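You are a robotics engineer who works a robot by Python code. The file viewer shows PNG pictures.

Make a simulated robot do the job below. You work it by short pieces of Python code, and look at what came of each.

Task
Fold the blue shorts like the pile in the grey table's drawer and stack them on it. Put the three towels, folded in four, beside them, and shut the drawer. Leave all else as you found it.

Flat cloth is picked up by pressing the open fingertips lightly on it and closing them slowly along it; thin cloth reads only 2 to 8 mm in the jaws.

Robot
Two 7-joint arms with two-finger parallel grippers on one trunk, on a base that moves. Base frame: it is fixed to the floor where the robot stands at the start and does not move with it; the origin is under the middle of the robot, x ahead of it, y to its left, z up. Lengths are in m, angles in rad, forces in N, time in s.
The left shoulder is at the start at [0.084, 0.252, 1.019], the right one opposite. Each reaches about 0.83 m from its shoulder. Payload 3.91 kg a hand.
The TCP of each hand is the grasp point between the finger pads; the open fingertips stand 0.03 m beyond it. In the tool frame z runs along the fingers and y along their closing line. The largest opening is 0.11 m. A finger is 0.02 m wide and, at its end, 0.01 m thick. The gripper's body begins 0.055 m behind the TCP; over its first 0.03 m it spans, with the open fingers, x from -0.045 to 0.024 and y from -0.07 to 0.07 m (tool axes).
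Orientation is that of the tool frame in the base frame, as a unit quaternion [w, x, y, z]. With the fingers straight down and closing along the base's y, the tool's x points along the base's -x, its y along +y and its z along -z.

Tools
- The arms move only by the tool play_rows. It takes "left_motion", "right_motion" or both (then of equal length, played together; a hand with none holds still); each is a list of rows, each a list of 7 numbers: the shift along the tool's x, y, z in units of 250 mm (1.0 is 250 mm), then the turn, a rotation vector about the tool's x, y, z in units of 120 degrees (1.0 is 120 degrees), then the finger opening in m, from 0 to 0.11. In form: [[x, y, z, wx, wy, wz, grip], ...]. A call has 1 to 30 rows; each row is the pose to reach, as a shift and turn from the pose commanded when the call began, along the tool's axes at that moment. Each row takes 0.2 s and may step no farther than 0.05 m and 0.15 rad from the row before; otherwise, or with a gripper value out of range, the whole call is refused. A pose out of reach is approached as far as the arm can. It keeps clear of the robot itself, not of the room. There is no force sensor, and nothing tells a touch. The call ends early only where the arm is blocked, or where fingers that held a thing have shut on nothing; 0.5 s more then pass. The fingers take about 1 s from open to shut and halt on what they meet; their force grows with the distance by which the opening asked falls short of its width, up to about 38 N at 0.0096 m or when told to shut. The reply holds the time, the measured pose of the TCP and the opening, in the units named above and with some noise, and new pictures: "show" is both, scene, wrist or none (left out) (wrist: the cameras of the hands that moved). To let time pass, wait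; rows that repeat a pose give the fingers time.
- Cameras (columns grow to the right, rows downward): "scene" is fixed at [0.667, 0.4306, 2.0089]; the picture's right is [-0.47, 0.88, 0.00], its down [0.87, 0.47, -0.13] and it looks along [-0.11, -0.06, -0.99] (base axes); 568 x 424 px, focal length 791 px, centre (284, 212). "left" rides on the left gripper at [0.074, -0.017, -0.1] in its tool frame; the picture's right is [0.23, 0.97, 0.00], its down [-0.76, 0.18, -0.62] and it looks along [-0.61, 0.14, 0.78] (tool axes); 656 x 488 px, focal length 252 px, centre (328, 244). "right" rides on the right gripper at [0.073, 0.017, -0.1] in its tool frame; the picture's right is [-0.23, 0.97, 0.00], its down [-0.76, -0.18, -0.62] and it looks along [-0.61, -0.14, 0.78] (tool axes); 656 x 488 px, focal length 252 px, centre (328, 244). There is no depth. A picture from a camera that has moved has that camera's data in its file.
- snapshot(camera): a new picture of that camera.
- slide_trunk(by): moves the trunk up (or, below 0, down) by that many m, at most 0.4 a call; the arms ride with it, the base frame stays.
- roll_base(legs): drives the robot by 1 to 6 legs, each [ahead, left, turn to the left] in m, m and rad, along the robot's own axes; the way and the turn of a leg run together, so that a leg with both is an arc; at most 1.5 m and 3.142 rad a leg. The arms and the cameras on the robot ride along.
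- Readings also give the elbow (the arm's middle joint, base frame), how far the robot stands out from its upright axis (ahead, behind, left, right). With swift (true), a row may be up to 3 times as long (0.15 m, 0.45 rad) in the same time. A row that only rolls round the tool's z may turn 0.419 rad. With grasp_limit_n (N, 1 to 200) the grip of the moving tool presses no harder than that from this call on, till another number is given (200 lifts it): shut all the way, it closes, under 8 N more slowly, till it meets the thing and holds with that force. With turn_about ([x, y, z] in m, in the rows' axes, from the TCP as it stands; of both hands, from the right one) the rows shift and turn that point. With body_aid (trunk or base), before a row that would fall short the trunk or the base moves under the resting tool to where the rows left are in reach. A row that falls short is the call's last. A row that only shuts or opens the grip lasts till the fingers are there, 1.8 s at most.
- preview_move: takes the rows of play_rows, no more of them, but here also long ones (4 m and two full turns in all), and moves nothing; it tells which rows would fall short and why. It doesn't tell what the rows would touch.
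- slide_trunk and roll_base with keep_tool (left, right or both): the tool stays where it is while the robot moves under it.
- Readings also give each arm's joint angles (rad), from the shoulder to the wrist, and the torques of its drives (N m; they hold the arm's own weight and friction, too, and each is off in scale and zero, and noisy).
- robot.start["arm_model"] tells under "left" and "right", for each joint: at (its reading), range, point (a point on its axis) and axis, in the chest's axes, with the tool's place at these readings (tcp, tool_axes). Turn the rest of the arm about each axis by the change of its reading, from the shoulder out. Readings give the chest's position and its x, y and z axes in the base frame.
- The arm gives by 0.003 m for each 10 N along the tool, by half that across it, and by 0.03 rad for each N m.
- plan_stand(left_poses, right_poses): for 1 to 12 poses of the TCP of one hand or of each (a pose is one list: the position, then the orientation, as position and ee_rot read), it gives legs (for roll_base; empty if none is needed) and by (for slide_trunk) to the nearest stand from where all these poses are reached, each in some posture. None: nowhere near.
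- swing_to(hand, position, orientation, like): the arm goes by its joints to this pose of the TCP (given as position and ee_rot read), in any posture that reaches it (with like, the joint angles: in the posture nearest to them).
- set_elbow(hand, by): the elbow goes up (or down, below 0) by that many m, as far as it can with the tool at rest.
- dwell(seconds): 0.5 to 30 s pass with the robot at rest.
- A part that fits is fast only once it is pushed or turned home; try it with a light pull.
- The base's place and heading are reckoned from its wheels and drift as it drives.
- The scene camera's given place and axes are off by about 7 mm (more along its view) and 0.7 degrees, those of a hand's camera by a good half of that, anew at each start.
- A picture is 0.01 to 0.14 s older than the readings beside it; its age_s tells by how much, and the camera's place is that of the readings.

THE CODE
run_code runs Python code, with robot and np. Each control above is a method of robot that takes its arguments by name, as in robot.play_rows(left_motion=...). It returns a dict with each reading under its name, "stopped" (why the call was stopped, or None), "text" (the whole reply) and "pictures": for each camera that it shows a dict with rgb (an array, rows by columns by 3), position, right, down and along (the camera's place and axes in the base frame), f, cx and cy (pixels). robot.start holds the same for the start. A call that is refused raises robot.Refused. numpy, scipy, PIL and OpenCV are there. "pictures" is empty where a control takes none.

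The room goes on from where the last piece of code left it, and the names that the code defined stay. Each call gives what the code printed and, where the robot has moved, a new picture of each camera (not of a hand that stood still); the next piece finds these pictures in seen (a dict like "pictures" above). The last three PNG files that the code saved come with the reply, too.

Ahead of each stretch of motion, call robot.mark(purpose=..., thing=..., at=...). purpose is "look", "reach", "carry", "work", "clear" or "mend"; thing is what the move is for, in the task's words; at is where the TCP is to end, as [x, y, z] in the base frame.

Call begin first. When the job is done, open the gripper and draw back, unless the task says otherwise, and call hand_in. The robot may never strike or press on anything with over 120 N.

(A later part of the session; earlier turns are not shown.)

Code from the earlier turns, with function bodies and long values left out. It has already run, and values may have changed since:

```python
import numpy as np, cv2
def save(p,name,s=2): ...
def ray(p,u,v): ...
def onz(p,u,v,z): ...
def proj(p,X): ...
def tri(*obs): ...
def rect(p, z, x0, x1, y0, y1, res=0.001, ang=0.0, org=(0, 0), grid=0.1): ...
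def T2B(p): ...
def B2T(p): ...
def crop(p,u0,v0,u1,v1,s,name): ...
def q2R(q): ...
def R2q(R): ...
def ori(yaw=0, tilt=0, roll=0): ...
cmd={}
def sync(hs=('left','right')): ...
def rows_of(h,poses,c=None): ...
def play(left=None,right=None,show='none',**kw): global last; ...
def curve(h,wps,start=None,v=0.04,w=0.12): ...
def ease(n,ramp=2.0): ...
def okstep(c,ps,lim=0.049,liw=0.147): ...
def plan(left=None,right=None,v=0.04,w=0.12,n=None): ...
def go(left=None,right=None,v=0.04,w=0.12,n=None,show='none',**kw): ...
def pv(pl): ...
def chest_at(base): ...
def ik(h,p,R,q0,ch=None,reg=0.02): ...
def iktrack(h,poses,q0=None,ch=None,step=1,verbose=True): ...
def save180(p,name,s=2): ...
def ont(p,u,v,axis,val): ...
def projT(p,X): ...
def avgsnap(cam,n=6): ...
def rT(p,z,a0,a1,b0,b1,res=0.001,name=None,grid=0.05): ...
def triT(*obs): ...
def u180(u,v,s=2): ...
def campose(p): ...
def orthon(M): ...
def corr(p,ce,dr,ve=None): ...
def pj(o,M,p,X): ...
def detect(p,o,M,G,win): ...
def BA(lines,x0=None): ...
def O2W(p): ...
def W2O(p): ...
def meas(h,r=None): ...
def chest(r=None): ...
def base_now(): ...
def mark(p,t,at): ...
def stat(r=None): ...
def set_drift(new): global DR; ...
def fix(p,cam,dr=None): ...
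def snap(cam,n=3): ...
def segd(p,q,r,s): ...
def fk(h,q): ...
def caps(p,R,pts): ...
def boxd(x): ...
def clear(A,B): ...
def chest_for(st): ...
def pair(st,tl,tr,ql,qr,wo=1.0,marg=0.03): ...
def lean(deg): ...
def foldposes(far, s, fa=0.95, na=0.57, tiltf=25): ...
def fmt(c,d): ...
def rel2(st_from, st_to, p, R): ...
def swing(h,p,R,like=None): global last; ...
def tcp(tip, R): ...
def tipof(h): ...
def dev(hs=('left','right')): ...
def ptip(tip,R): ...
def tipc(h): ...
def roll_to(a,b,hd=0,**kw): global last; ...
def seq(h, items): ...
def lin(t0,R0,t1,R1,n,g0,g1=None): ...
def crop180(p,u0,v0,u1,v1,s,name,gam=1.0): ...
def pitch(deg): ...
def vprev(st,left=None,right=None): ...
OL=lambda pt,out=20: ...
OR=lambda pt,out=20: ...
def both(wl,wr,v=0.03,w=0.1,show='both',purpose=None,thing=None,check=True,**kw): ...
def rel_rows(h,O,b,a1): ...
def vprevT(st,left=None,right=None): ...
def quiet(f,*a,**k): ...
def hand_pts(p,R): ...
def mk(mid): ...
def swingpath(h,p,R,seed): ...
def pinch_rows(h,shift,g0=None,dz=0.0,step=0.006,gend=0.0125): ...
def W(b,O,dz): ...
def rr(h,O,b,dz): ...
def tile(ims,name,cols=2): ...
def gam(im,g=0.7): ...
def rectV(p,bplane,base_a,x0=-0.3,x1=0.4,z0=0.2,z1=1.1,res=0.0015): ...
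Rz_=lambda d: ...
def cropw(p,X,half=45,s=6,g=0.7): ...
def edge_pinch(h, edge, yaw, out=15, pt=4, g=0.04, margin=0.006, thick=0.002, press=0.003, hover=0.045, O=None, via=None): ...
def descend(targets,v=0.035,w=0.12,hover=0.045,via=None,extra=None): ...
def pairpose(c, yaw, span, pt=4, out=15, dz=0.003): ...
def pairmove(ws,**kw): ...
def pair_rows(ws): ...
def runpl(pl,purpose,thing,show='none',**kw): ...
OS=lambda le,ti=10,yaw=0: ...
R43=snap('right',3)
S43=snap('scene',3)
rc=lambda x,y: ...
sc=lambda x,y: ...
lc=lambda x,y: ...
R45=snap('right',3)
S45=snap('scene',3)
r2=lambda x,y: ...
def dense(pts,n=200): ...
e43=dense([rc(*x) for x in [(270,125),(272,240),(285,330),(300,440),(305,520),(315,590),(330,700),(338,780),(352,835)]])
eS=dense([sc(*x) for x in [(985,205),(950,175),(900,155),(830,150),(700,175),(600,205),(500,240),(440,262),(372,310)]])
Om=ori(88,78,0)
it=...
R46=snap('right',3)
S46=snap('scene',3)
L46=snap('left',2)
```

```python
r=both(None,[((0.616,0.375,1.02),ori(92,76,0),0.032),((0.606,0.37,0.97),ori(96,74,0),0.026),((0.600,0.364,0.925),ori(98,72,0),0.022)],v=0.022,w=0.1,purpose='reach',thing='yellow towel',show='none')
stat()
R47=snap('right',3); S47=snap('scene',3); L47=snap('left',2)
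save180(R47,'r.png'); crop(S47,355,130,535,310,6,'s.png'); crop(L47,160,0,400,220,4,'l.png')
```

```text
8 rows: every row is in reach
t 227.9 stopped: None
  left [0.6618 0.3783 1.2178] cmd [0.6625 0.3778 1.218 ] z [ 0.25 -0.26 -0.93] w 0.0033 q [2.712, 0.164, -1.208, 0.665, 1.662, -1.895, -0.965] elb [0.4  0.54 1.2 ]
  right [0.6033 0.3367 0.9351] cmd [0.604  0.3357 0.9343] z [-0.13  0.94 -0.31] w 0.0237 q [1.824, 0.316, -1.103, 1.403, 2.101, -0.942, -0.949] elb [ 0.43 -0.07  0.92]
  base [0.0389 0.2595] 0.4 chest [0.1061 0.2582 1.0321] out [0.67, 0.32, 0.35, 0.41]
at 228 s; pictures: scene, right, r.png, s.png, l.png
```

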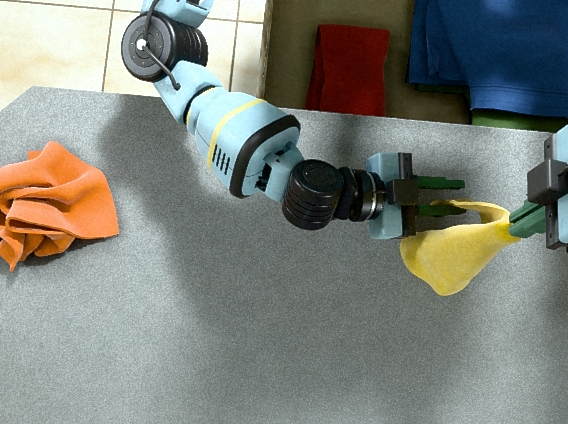

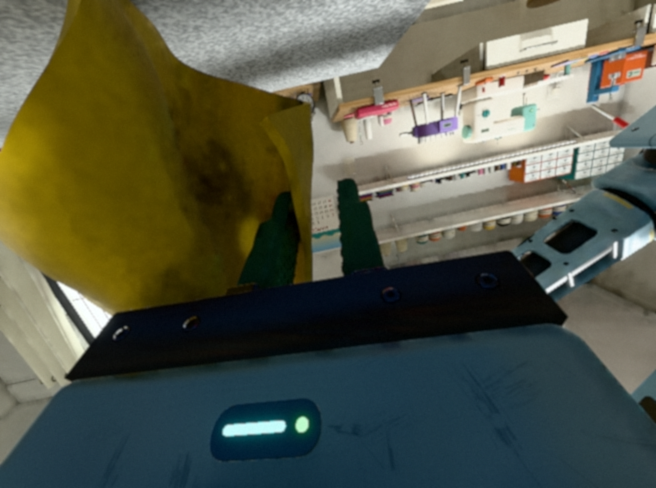

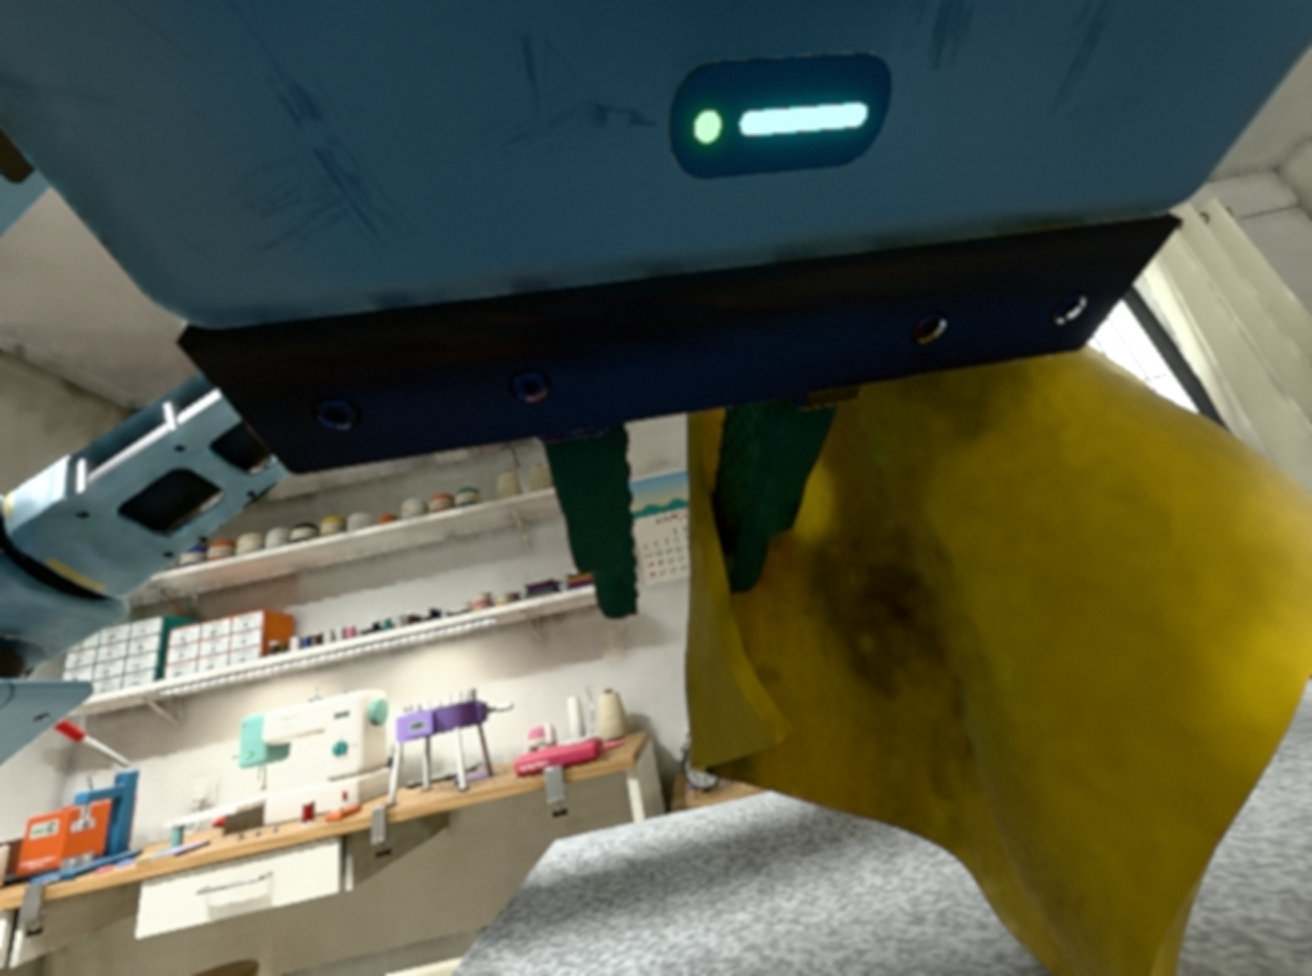

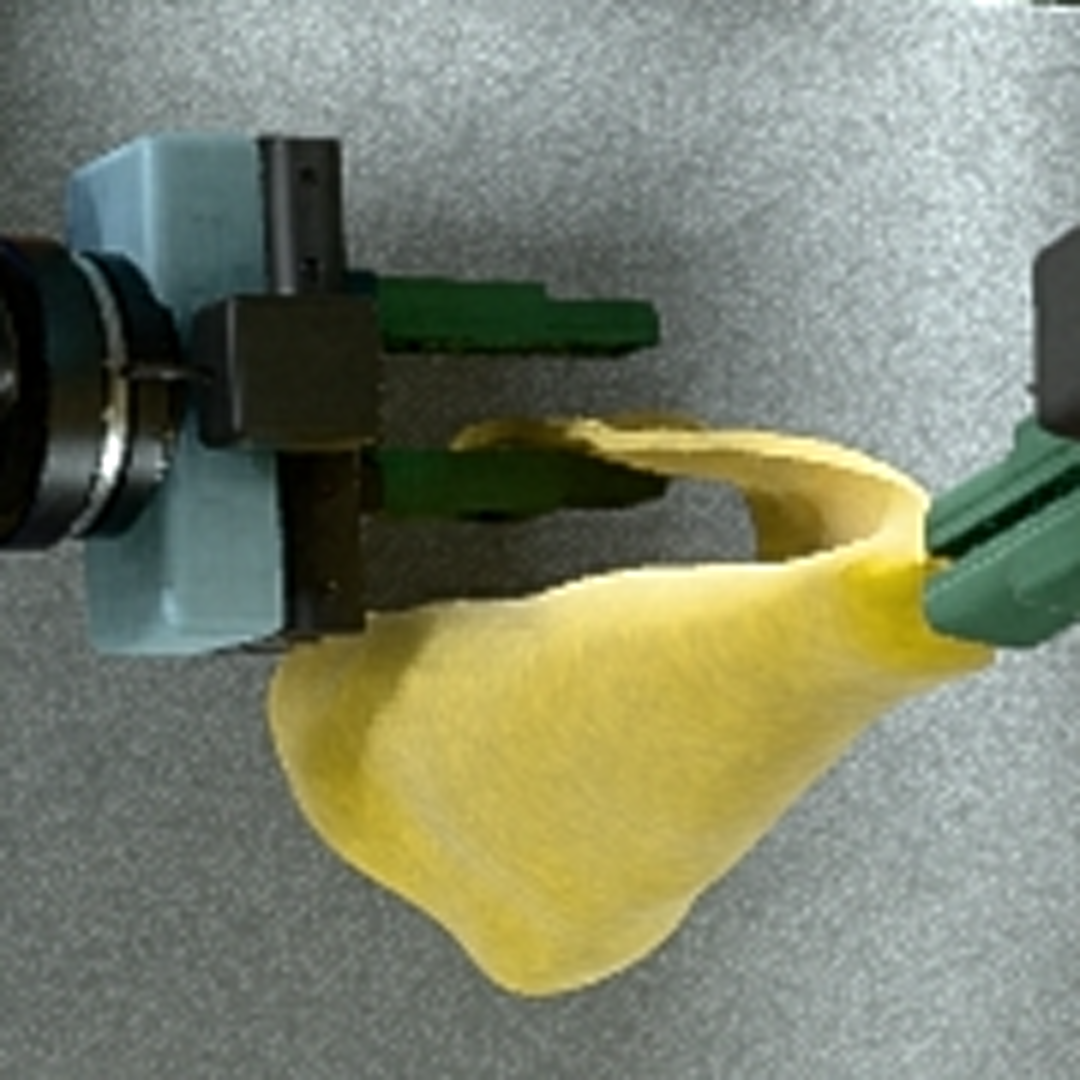

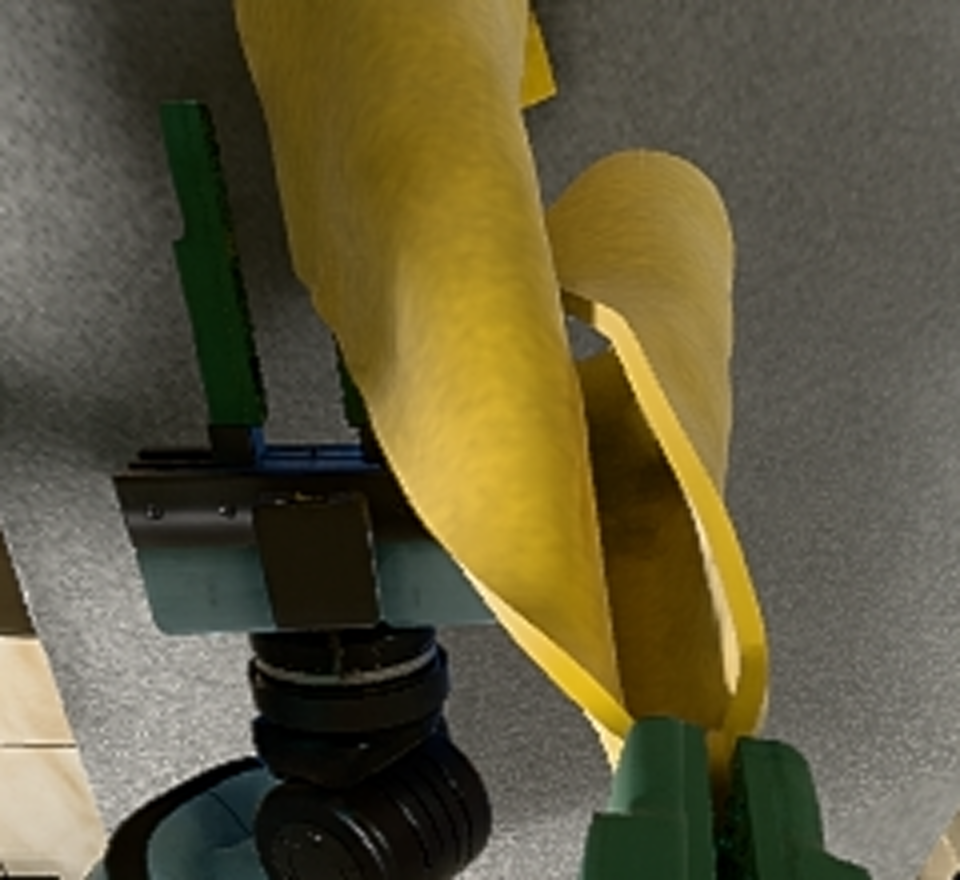

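```python
print(triT((R47,*r2(788,735)),(S47,355+455/6,130+440/6)))
for b in (0.32,0.33,0.34): print(ont(R47,*r2(788,735),1,b))
for b in (0.35,0.36,0.37,0.38): print('hem',ont(R47,*r2(740,756),1,b),ont(R47,*r2(697,766),1,b))
pm,Rm=meas('right'); print('far tip inner',pm+Rm.apply([0,-0.011,0.03]))
for z in (0.88,0.93,0.98): print(ont(S47,355+590/6,130+432/6,2,z), ont(S47,355+665/6,130+485/6,2,z))
crop180(R47,230,70,370,290,5,'r.png',0.7)
```

```text
(array([0.6115, 0.3282, 0.8818]), [0.004, 0.004])
[0.6143 0.32   0.8822]
[0.6157 0.33   0.8808]
[0.617  0.34   0.8793]
hem [0.6059 0.35   0.8759] [0.5953 0.35   0.8759]
hem [0.6063 0.36   0.8743] [0.595  0.36   0.8743]
hem [0.6068 0.37   0.8727] [0.5946 0.37   0.8727]
hem [0.6072 0.38   0.8711] [0.5943 0.38   0.8711]
far tip inner [0.6103 0.3665 0.9259]
[0.6025 0.3615 0.88  ] [0.6137 0.3803 0.88  ]
[0.6102 0.3517 0.93  ] [0.621  0.3696 0.93  ]
[0.6179 0.3418 0.98  ] [0.6282 0.3589 0.98  ]
at 228 s; pictures: r.png
```

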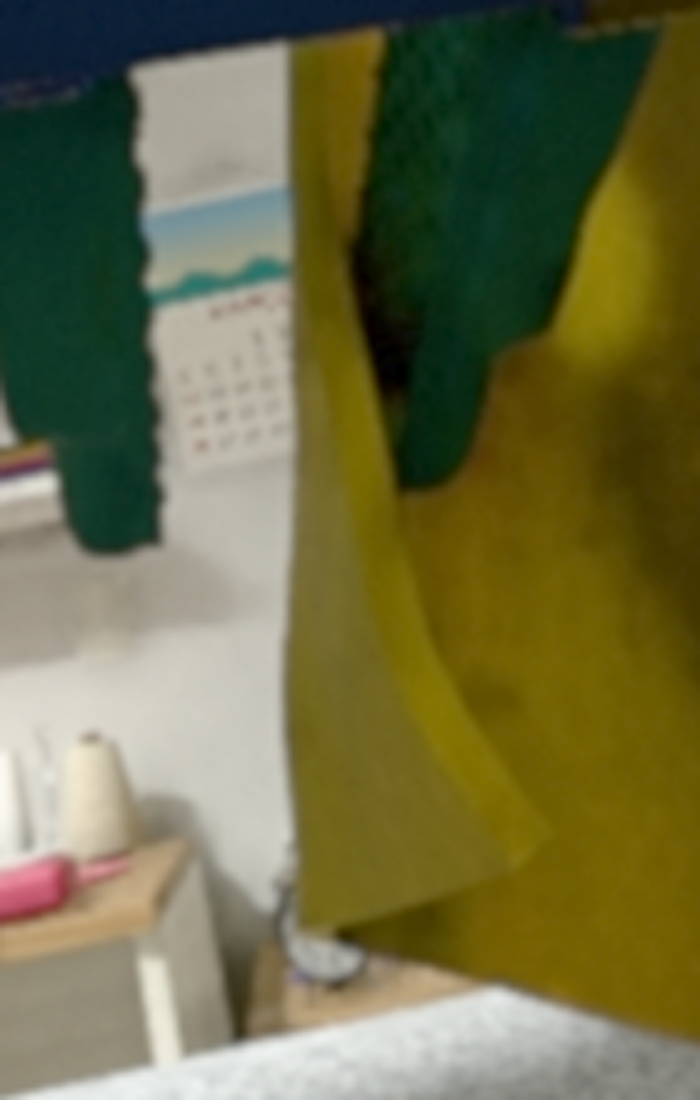

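```python
Oq=ori(98,78,0)
it=[((0.600,0.361,0.912),ori(98,75,0),0.02),((0.600,0.358,0.899),Oq,0.016),((0.601,0.357,0.896),Oq,0.0125),((0.603,0.357,0.896),Oq,0.0),((0.603,0.357,0.896),Oq,0.0),((0.603,0.357,0.896),Oq,0.0)]
r=runpl({'right':seq('right',it)},'reach','yellow towel'); stat()
R48=snap('right',3); crop180(R48,230,70,370,290,5,'r.png',0.7)
print(np.linalg.norm(tipc('left')-tipc('right')))
```

```text
6 rows: every row is in reach
t 229.4 stopped: None
  left [0.6617 0.3781 1.2178] cmd [0.6625 0.3778 1.218 ] z [ 0.25 -0.26 -0.93] w 0.003 q [2.712, 0.164, -1.208, 0.667, 1.662, -1.895, -0.965] elb [0.4  0.54 1.2 ]
  right [0.6064 0.3288 0.903 ] cmd [0.6071 0.3279 0.9022] z [-0.14  0.97 -0.21] w 0.003 q [1.693, 0.311, -1.033, 1.372, 2.149, -0.944, -1.105] elb [ 0.42 -0.07  0.88]
  base [0.0389 0.2595] 0.4 chest [0.1061 0.2582 1.0321] out [0.67, 0.32, 0.35, 0.41]
0.30181782584864
at 230 s; pictures: scene, right, r.png
```

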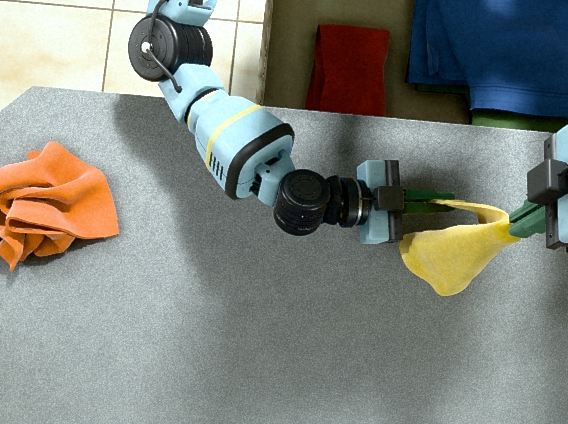

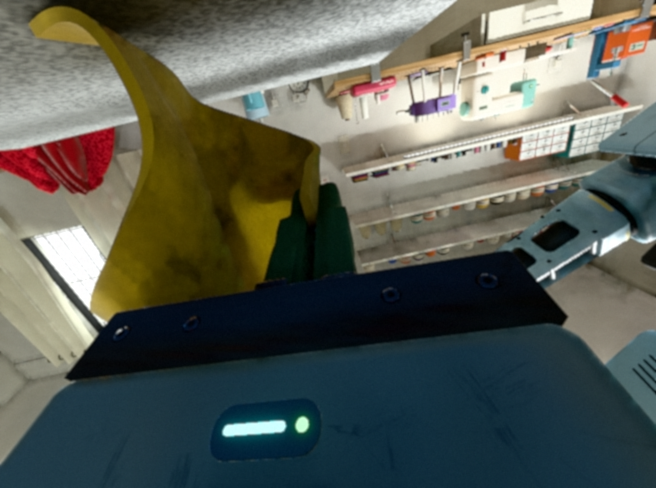

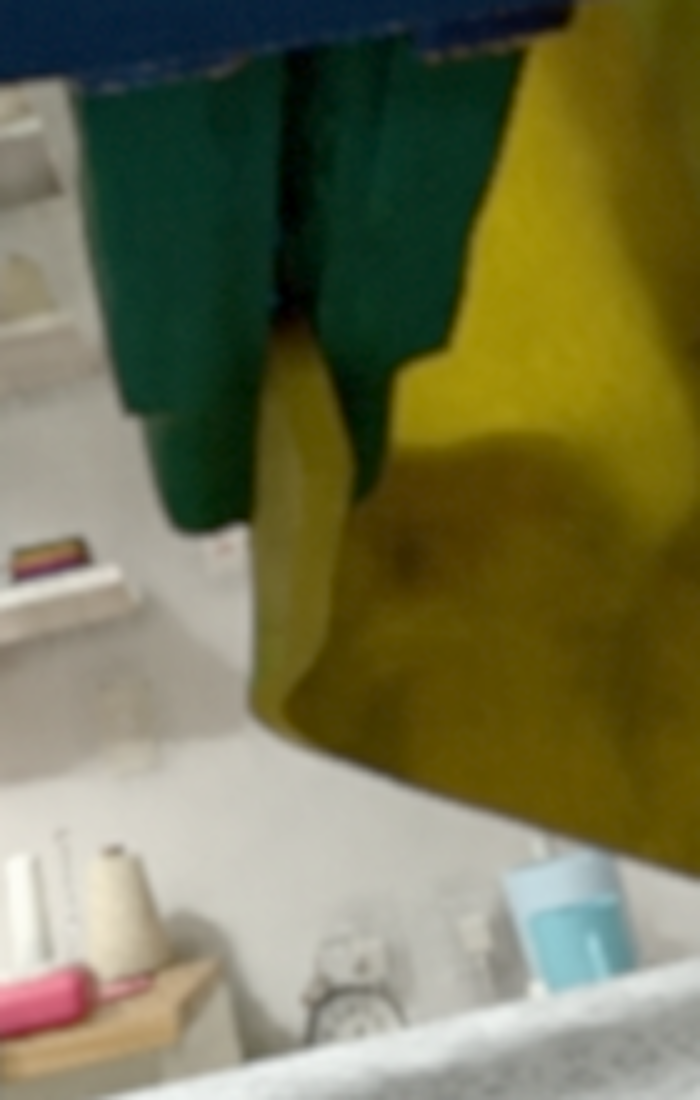

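```python
OUTS={'left':15,'right':2}
def pairpose(c,yaw,span,pt=4,out=None,dz=0.003):
    e=np.array([-np.sin(np.radians(yaw)),np.cos(np.radians(yaw)),0])*span/2; c=np.array(c,float)
    return (c+e+[0,0,dz],Rz_(yaw)*OL(pt,OUTS['left'])),(c-e,Rz_(yaw)*OR(pt,OUTS['right']))
PL,PR=pairpose((0.70,0.205,1.075),0,0.296,22)
wl=[((0.678,0.366,1.16),OL(17,15)),((0.69,0.36,1.12),OL(20,15)),PL]
wr=[((0.62,0.27,0.915),ori(95,60,0)),((0.66,0.15,0.98),OR(12,32)),PR]
pl=plan(left=[(ptip(*x),x[1],None) for x in wl],right=[(ptip(*x),x[1],None) for x in wr],v=0.03,w=0.11)
tp=lambda x:x[0]+x[1].apply([0,0,0.022])
print([round(np.linalg.norm(tp(a)-tp(b)),3) for a,b in zip(pl['left'],pl['right'])], np.linalg.norm(tp(cmd['left'])-tp(cmd['right'])))
q=pv(pl)
```

```text
[np.float64(0.305), np.float64(0.296), np.float64(0.287), np.float64(0.279), np.float64(0.272), np.float64(0.266), np.float64(0.262), np.float64(0.26), np.float64(0.261), np.float64(0.264), np.float64(0.269), np.float64(0.277), np.float64(0.287), np.float64(0.295), np.float64(0.298)] 0.3073855342241663
15 rows: every row is in reach
at 230 s; pictures: scene
```

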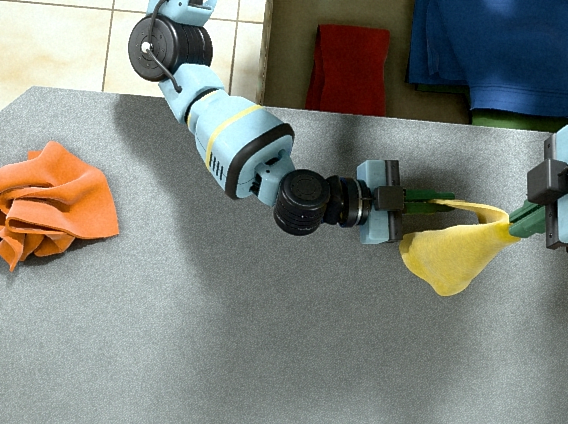

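```python
mark('work','yellow towel',pl['right'][-1][0]); r=play(**pl); stat()
R49=snap('right',2); L49=snap('left',2); S49=snap('scene',2)
save180(R49,'r.png'); save180(L49,'l.png'); save(S49,'s.png')
```

```text
t 233.2 stopped: None
  left [0.689  0.3598 1.1056] cmd [0.6891 0.3608 1.1049] z [ 0.36 -0.26 -0.9 ] w 0.003 q [2.491, 0.349, -1.271, 1.155, 1.587, -1.609, -0.771] elb [0.43 0.6  1.13]
  right [0.6875 0.0573 1.1046] cmd [0.6888 0.056  1.1028] z [ 0.38  0.03 -0.93] w 0.003 q [2.581, 0.503, -1.429, 1.223, 1.56, -1.696, -0.845] elb [ 0.4  -0.13  1.14]
  base [0.0389 0.2595] 0.4 chest [0.1061 0.258  1.0317] out [0.68, 0.32, 0.42, 0.46]
at 235 s; pictures: scene, right, left, r.png, l.png, s.png
```

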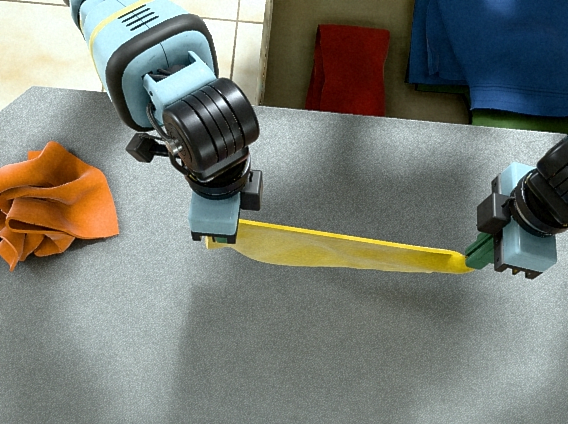

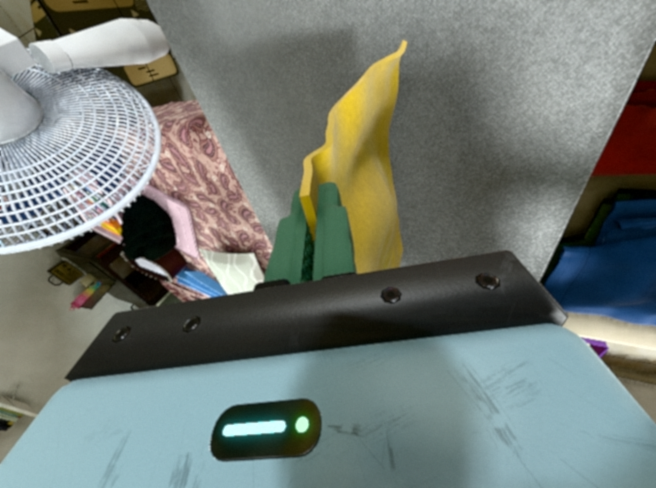

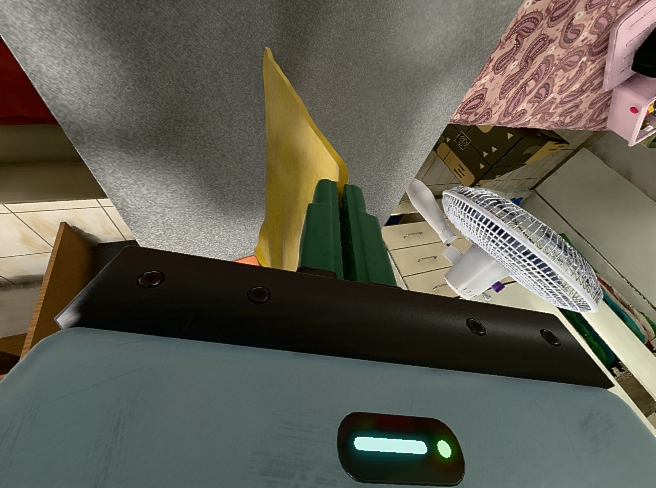

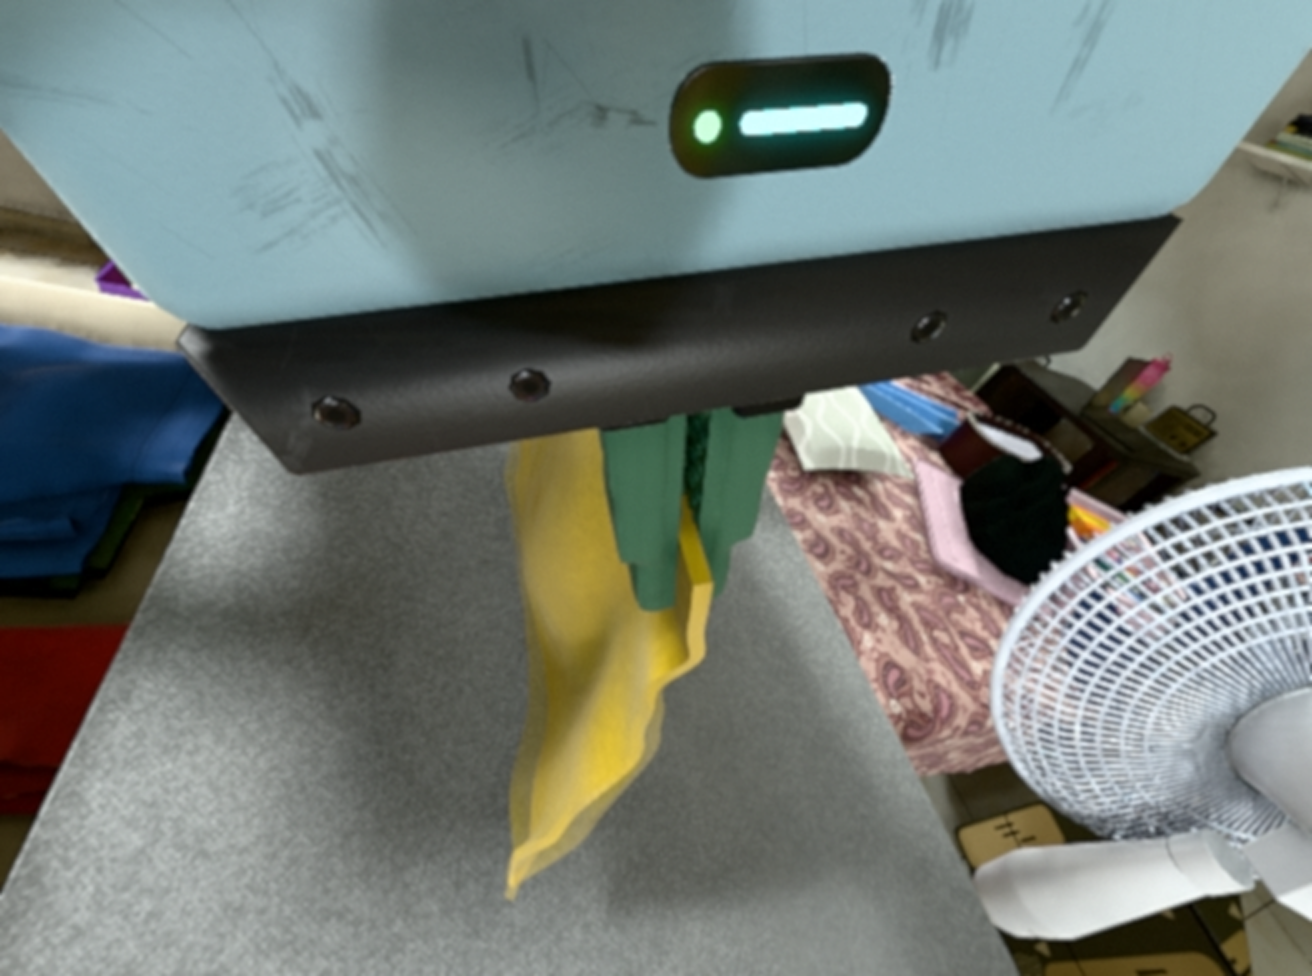

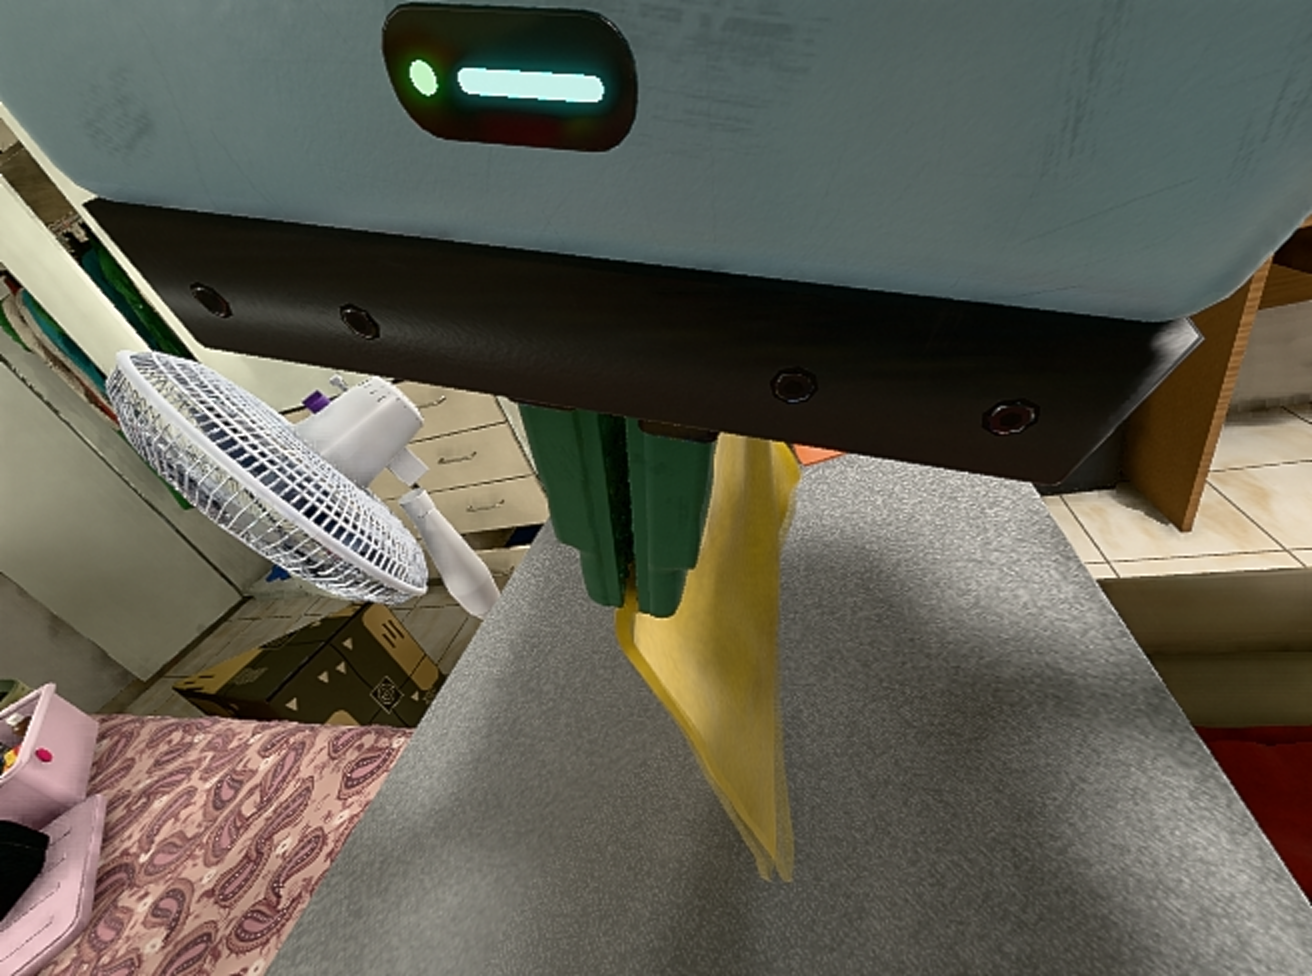

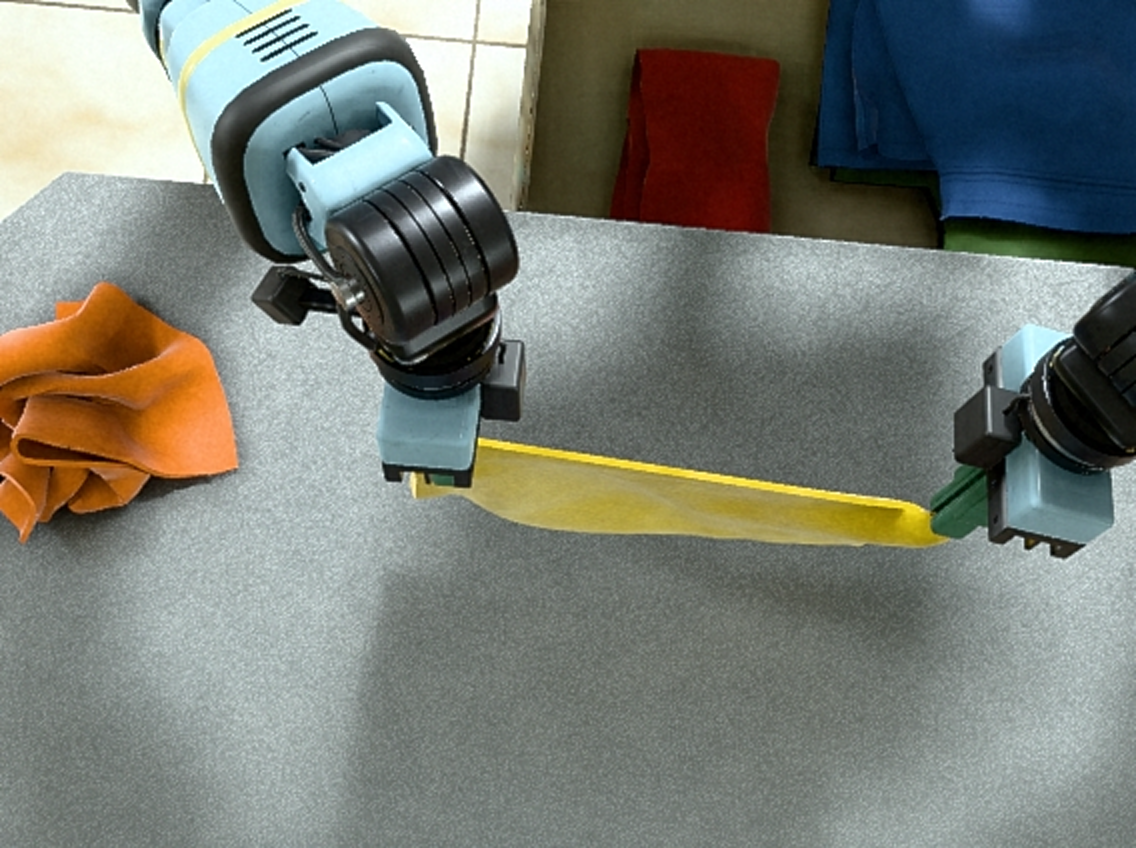

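```python
R50=snap('right',3); L50=snap('left',3); S50=snap('scene',3)
def ymask(p):
    im=p['rgb'].astype(int); return (im[...,0]-im[...,2]>70)&(im[...,1]-im[...,2]>55)&(im[...,0]-im[...,1]<65)
for p in (R50,L50):
    m=ymask(p); m[:, :230]=0; m[:,430:]=0; ys,xs=np.nonzero(m); i=ys.argmin(); print(xs[i],ys[i],[ont(p,xs[i],ys[i],2,z).round(3) for z in (0.83,0.85,0.87)])
tile([cv2.resize(x['rgb'][20:280,230:430][::-1,::-1],None,fx=3.5,fy=3.5,interpolation=cv2.INTER_CUBIC) for x in (L50,R50)],'l.png')
crop(S50,180,190,500,300,4,'s.png')
```

```text
403 41 [array([0.686, 0.012, 0.83 ]), array([0.683, 0.01 , 0.85 ]), array([0.68 , 0.008, 0.87 ])]
266 49 [array([0.703, 0.346, 0.83 ]), array([0.699, 0.352, 0.85 ]), array([0.696, 0.359, 0.87 ])]
at 235 s; pictures: l.png, s.png
```

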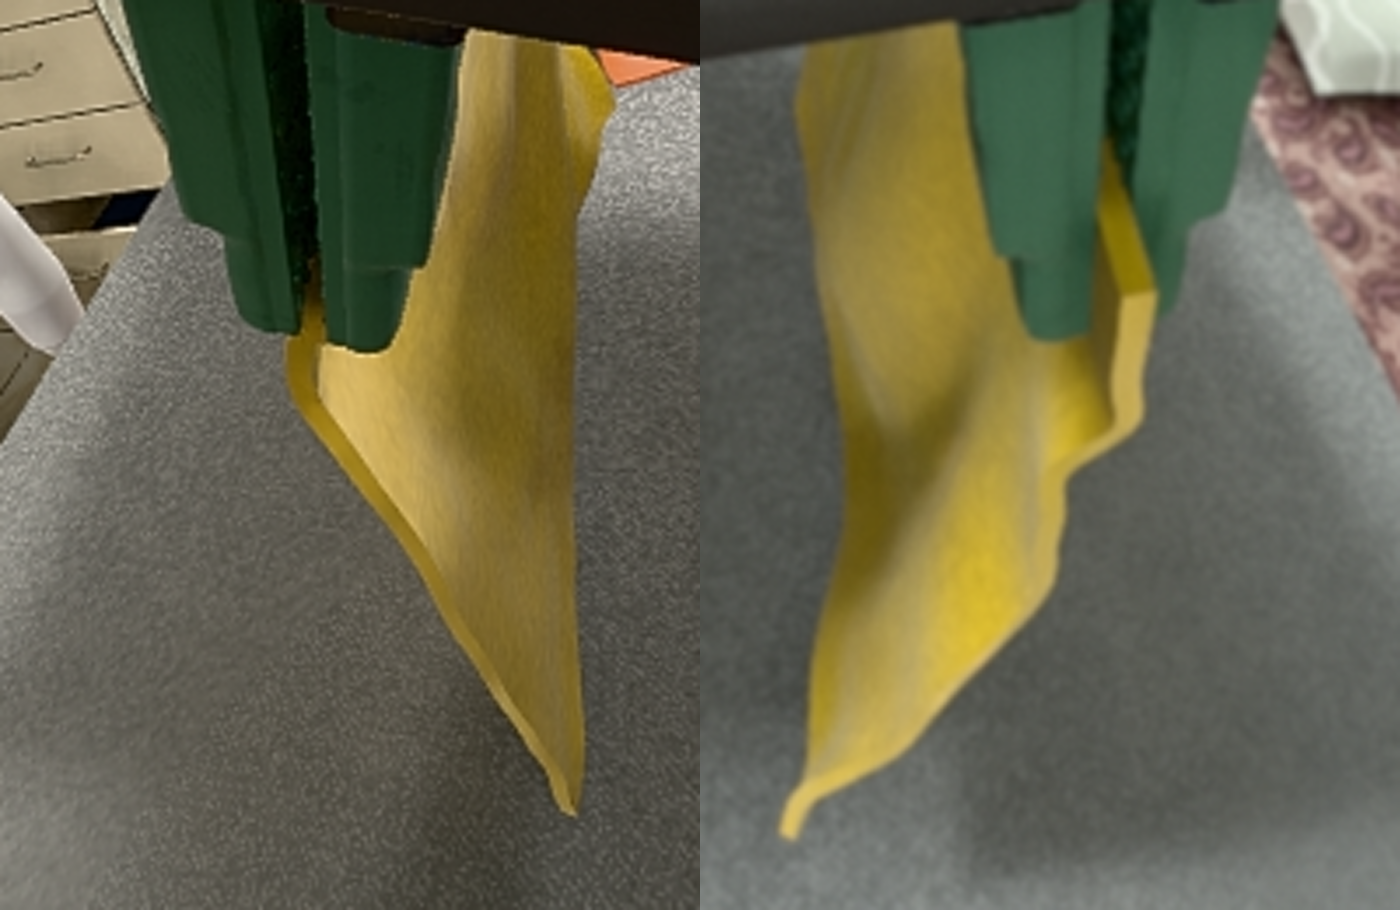

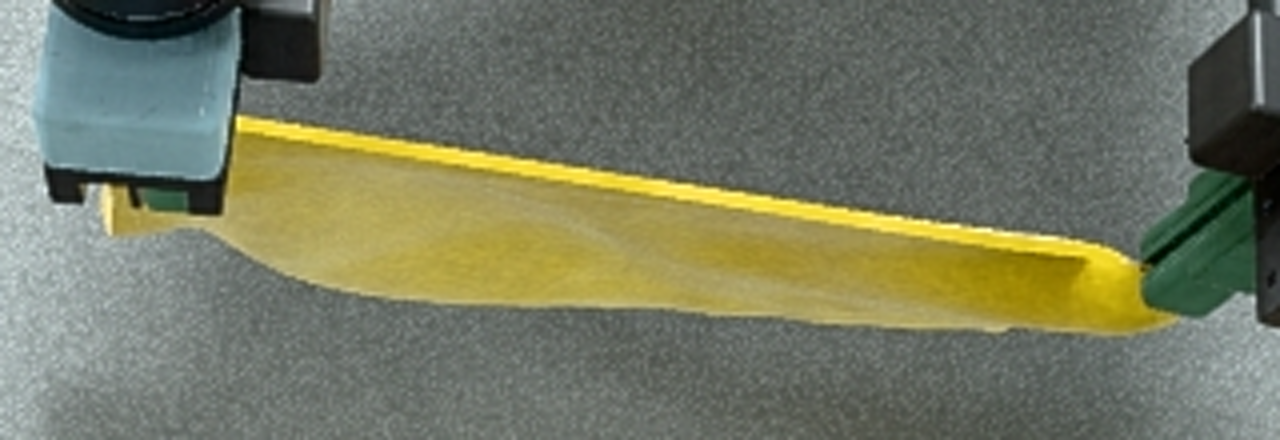

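```python
r=pairmove([((0.718,0.205,1.05),0,0.296,24),((0.68,0.205,1.008),0,0.296,23),((0.615,0.205,0.958),0,0.296,20),((0.515,0.205,0.885),0,0.296,12)],v=0.025,purpose='work',thing='yellow towel',show='none'); stat()
R51=snap('right',2); L51=snap('left',2); S51=snap('scene',3)
rT(S51,0.802,0.46,0.78,-0.05,0.45,0.0005,'s.png')
tile([rT(L51,0.804,0.48,0.76,0.15,0.45,0.0005),rT(R51,0.801,0.48,0.76,-0.05,0.25,0.0005)],'l.png')
tile([L51['rgb'][::-1,::-1],R51['rgb'][::-1,::-1]],'r.png')
```

```text
13 rows: every row is in reach
t 238.1 stopped: None
  left [0.509  0.3609 0.9167] cmd [0.509  0.3608 0.9163] z [ 0.2  -0.26 -0.94] w 0.003 q [2.222, 0.702, -1.377, 2.103, 1.555, -1.45, -0.187] elb [0.39 0.7  1.04]
  right [0.5086 0.0574 0.9157] cmd [0.5088 0.056  0.9143] z [ 0.22  0.03 -0.98] w 0.003 q [2.33, 0.89, -1.482, 2.155, 1.569, -1.593, -0.302] elb [ 0.35 -0.23  1.06]
  base [0.0389 0.2595] 0.4 chest [0.1063 0.2582 1.0314] out [0.51, 0.32, 0.51, 0.56]
at 239 s; pictures: scene, right, left, s.png, l.png, r.png
```

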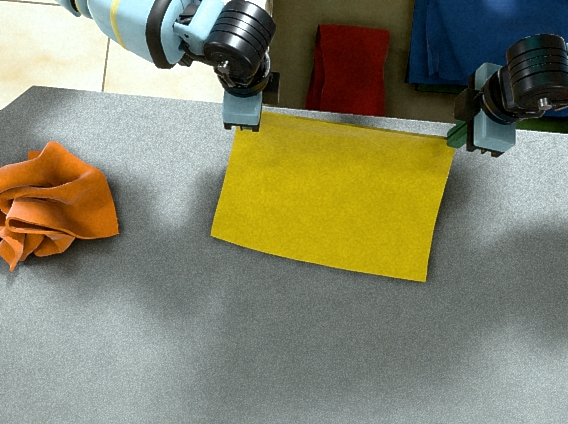

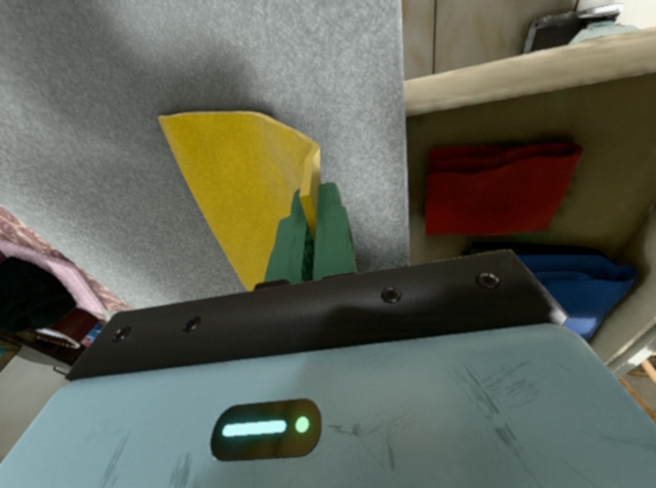

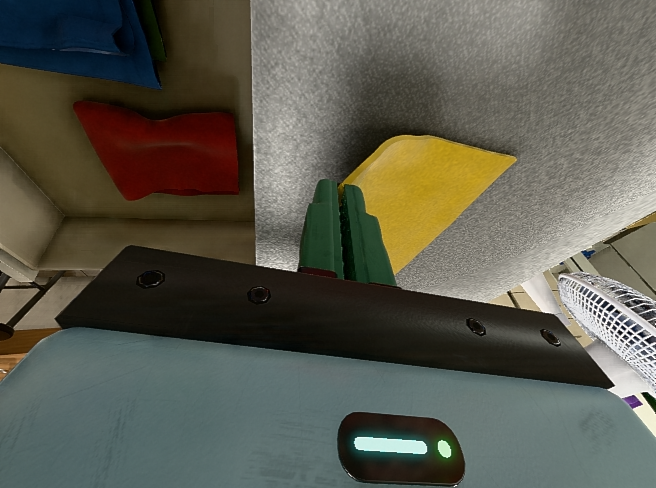

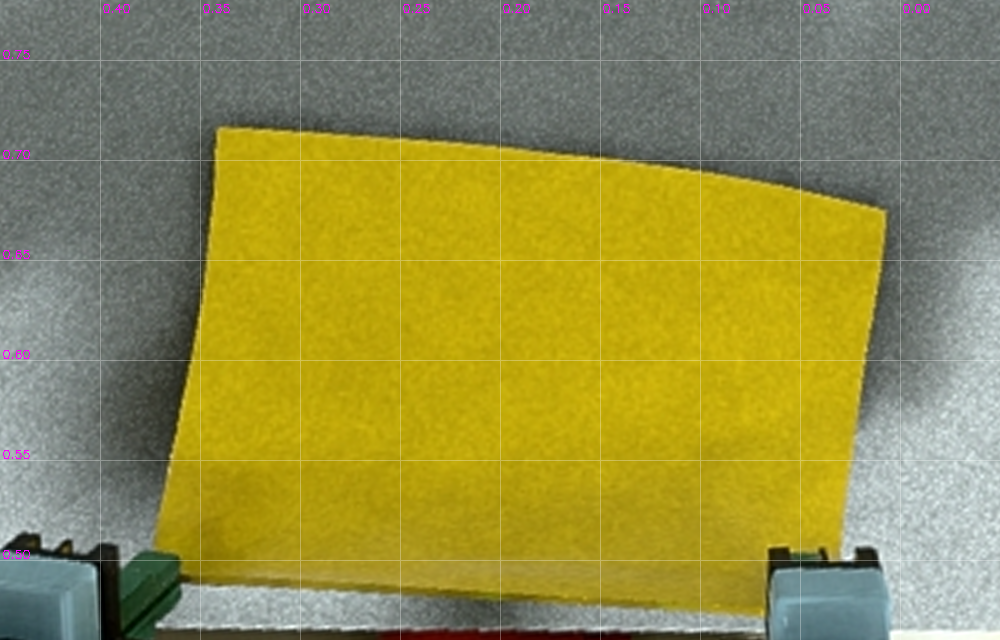

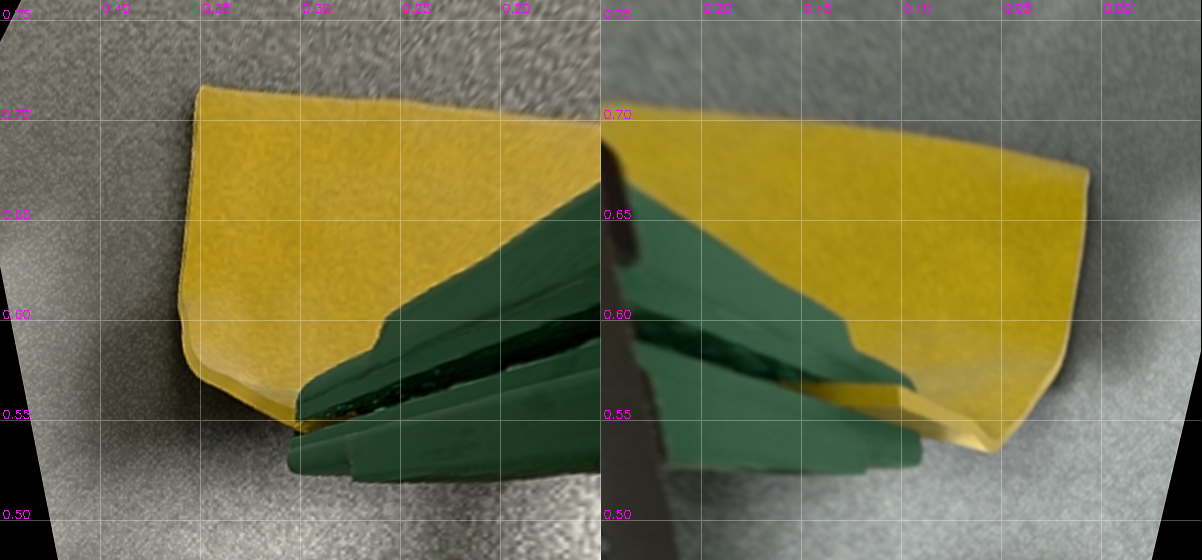

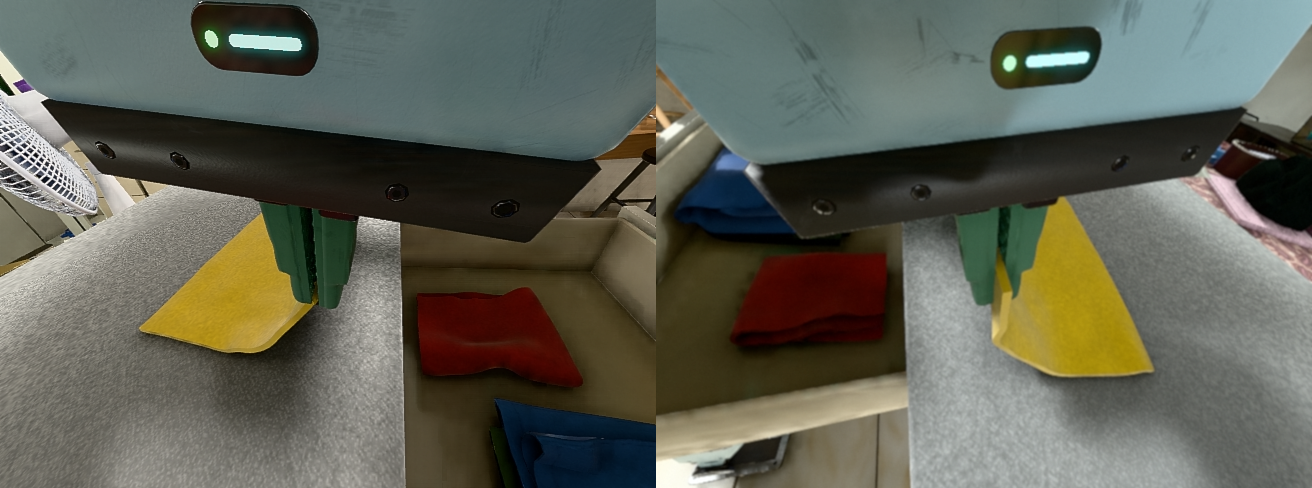

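```python
r=pairmove([((0.572,0.196,0.884),-5,0.296,0),((0.625,0.19,0.855),-6.5,0.297,-10),((0.668,0.184,0.822),-6.7,0.298,-20)],v=0.022,purpose='work',thing='yellow towel',show='none'); stat()
R52=snap('right',2); L52=snap('left',2); S52=snap('scene',3)
rT(S52,0.805,0.46,0.78,-0.05,0.45,0.0005,'s.png')
tile([rT(L52,0.804,0.52,0.76,0.2,0.45,0.0004),rT(R52,0.801,0.52,0.76,-0.05,0.2,0.0004)],'l.png')
tile([L52['rgb'][::-1,::-1],R52['rgb'][::-1,::-1]],'r.png')
```

```text
11 rows: left hand would fall short: row 10, 11 (row 10: the arm is stretched; short by 0.004 m and 0.017 rad; the last pose is in reach with the trunk moved by -0.1 m; with body_aid the robot looks for a place from which the rows are in reach)
t 238.1 stopped: None
  left [0.509  0.3609 0.9167] cmd [0.509  0.3608 0.9163] z [ 0.2  -0.26 -0.94] w 0.003 q [2.222, 0.702, -1.377, 2.103, 1.555, -1.45, -0.187] elb [0.39 0.7  1.04]
  right [0.5086 0.0574 0.9157] cmd [0.5088 0.056  0.9143] z [ 0.22  0.03 -0.98] w 0.003 q [2.33, 0.89, -1.482, 2.155, 1.569, -1.593, -0.302] elb [ 0.35 -0.23  1.06]
  base [0.0389 0.2595] 0.4 chest [0.1063 0.2582 1.0314] out [0.51, 0.32, 0.51, 0.56]
at 239 s; pictures: scene, s.png, l.png, r.png
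```

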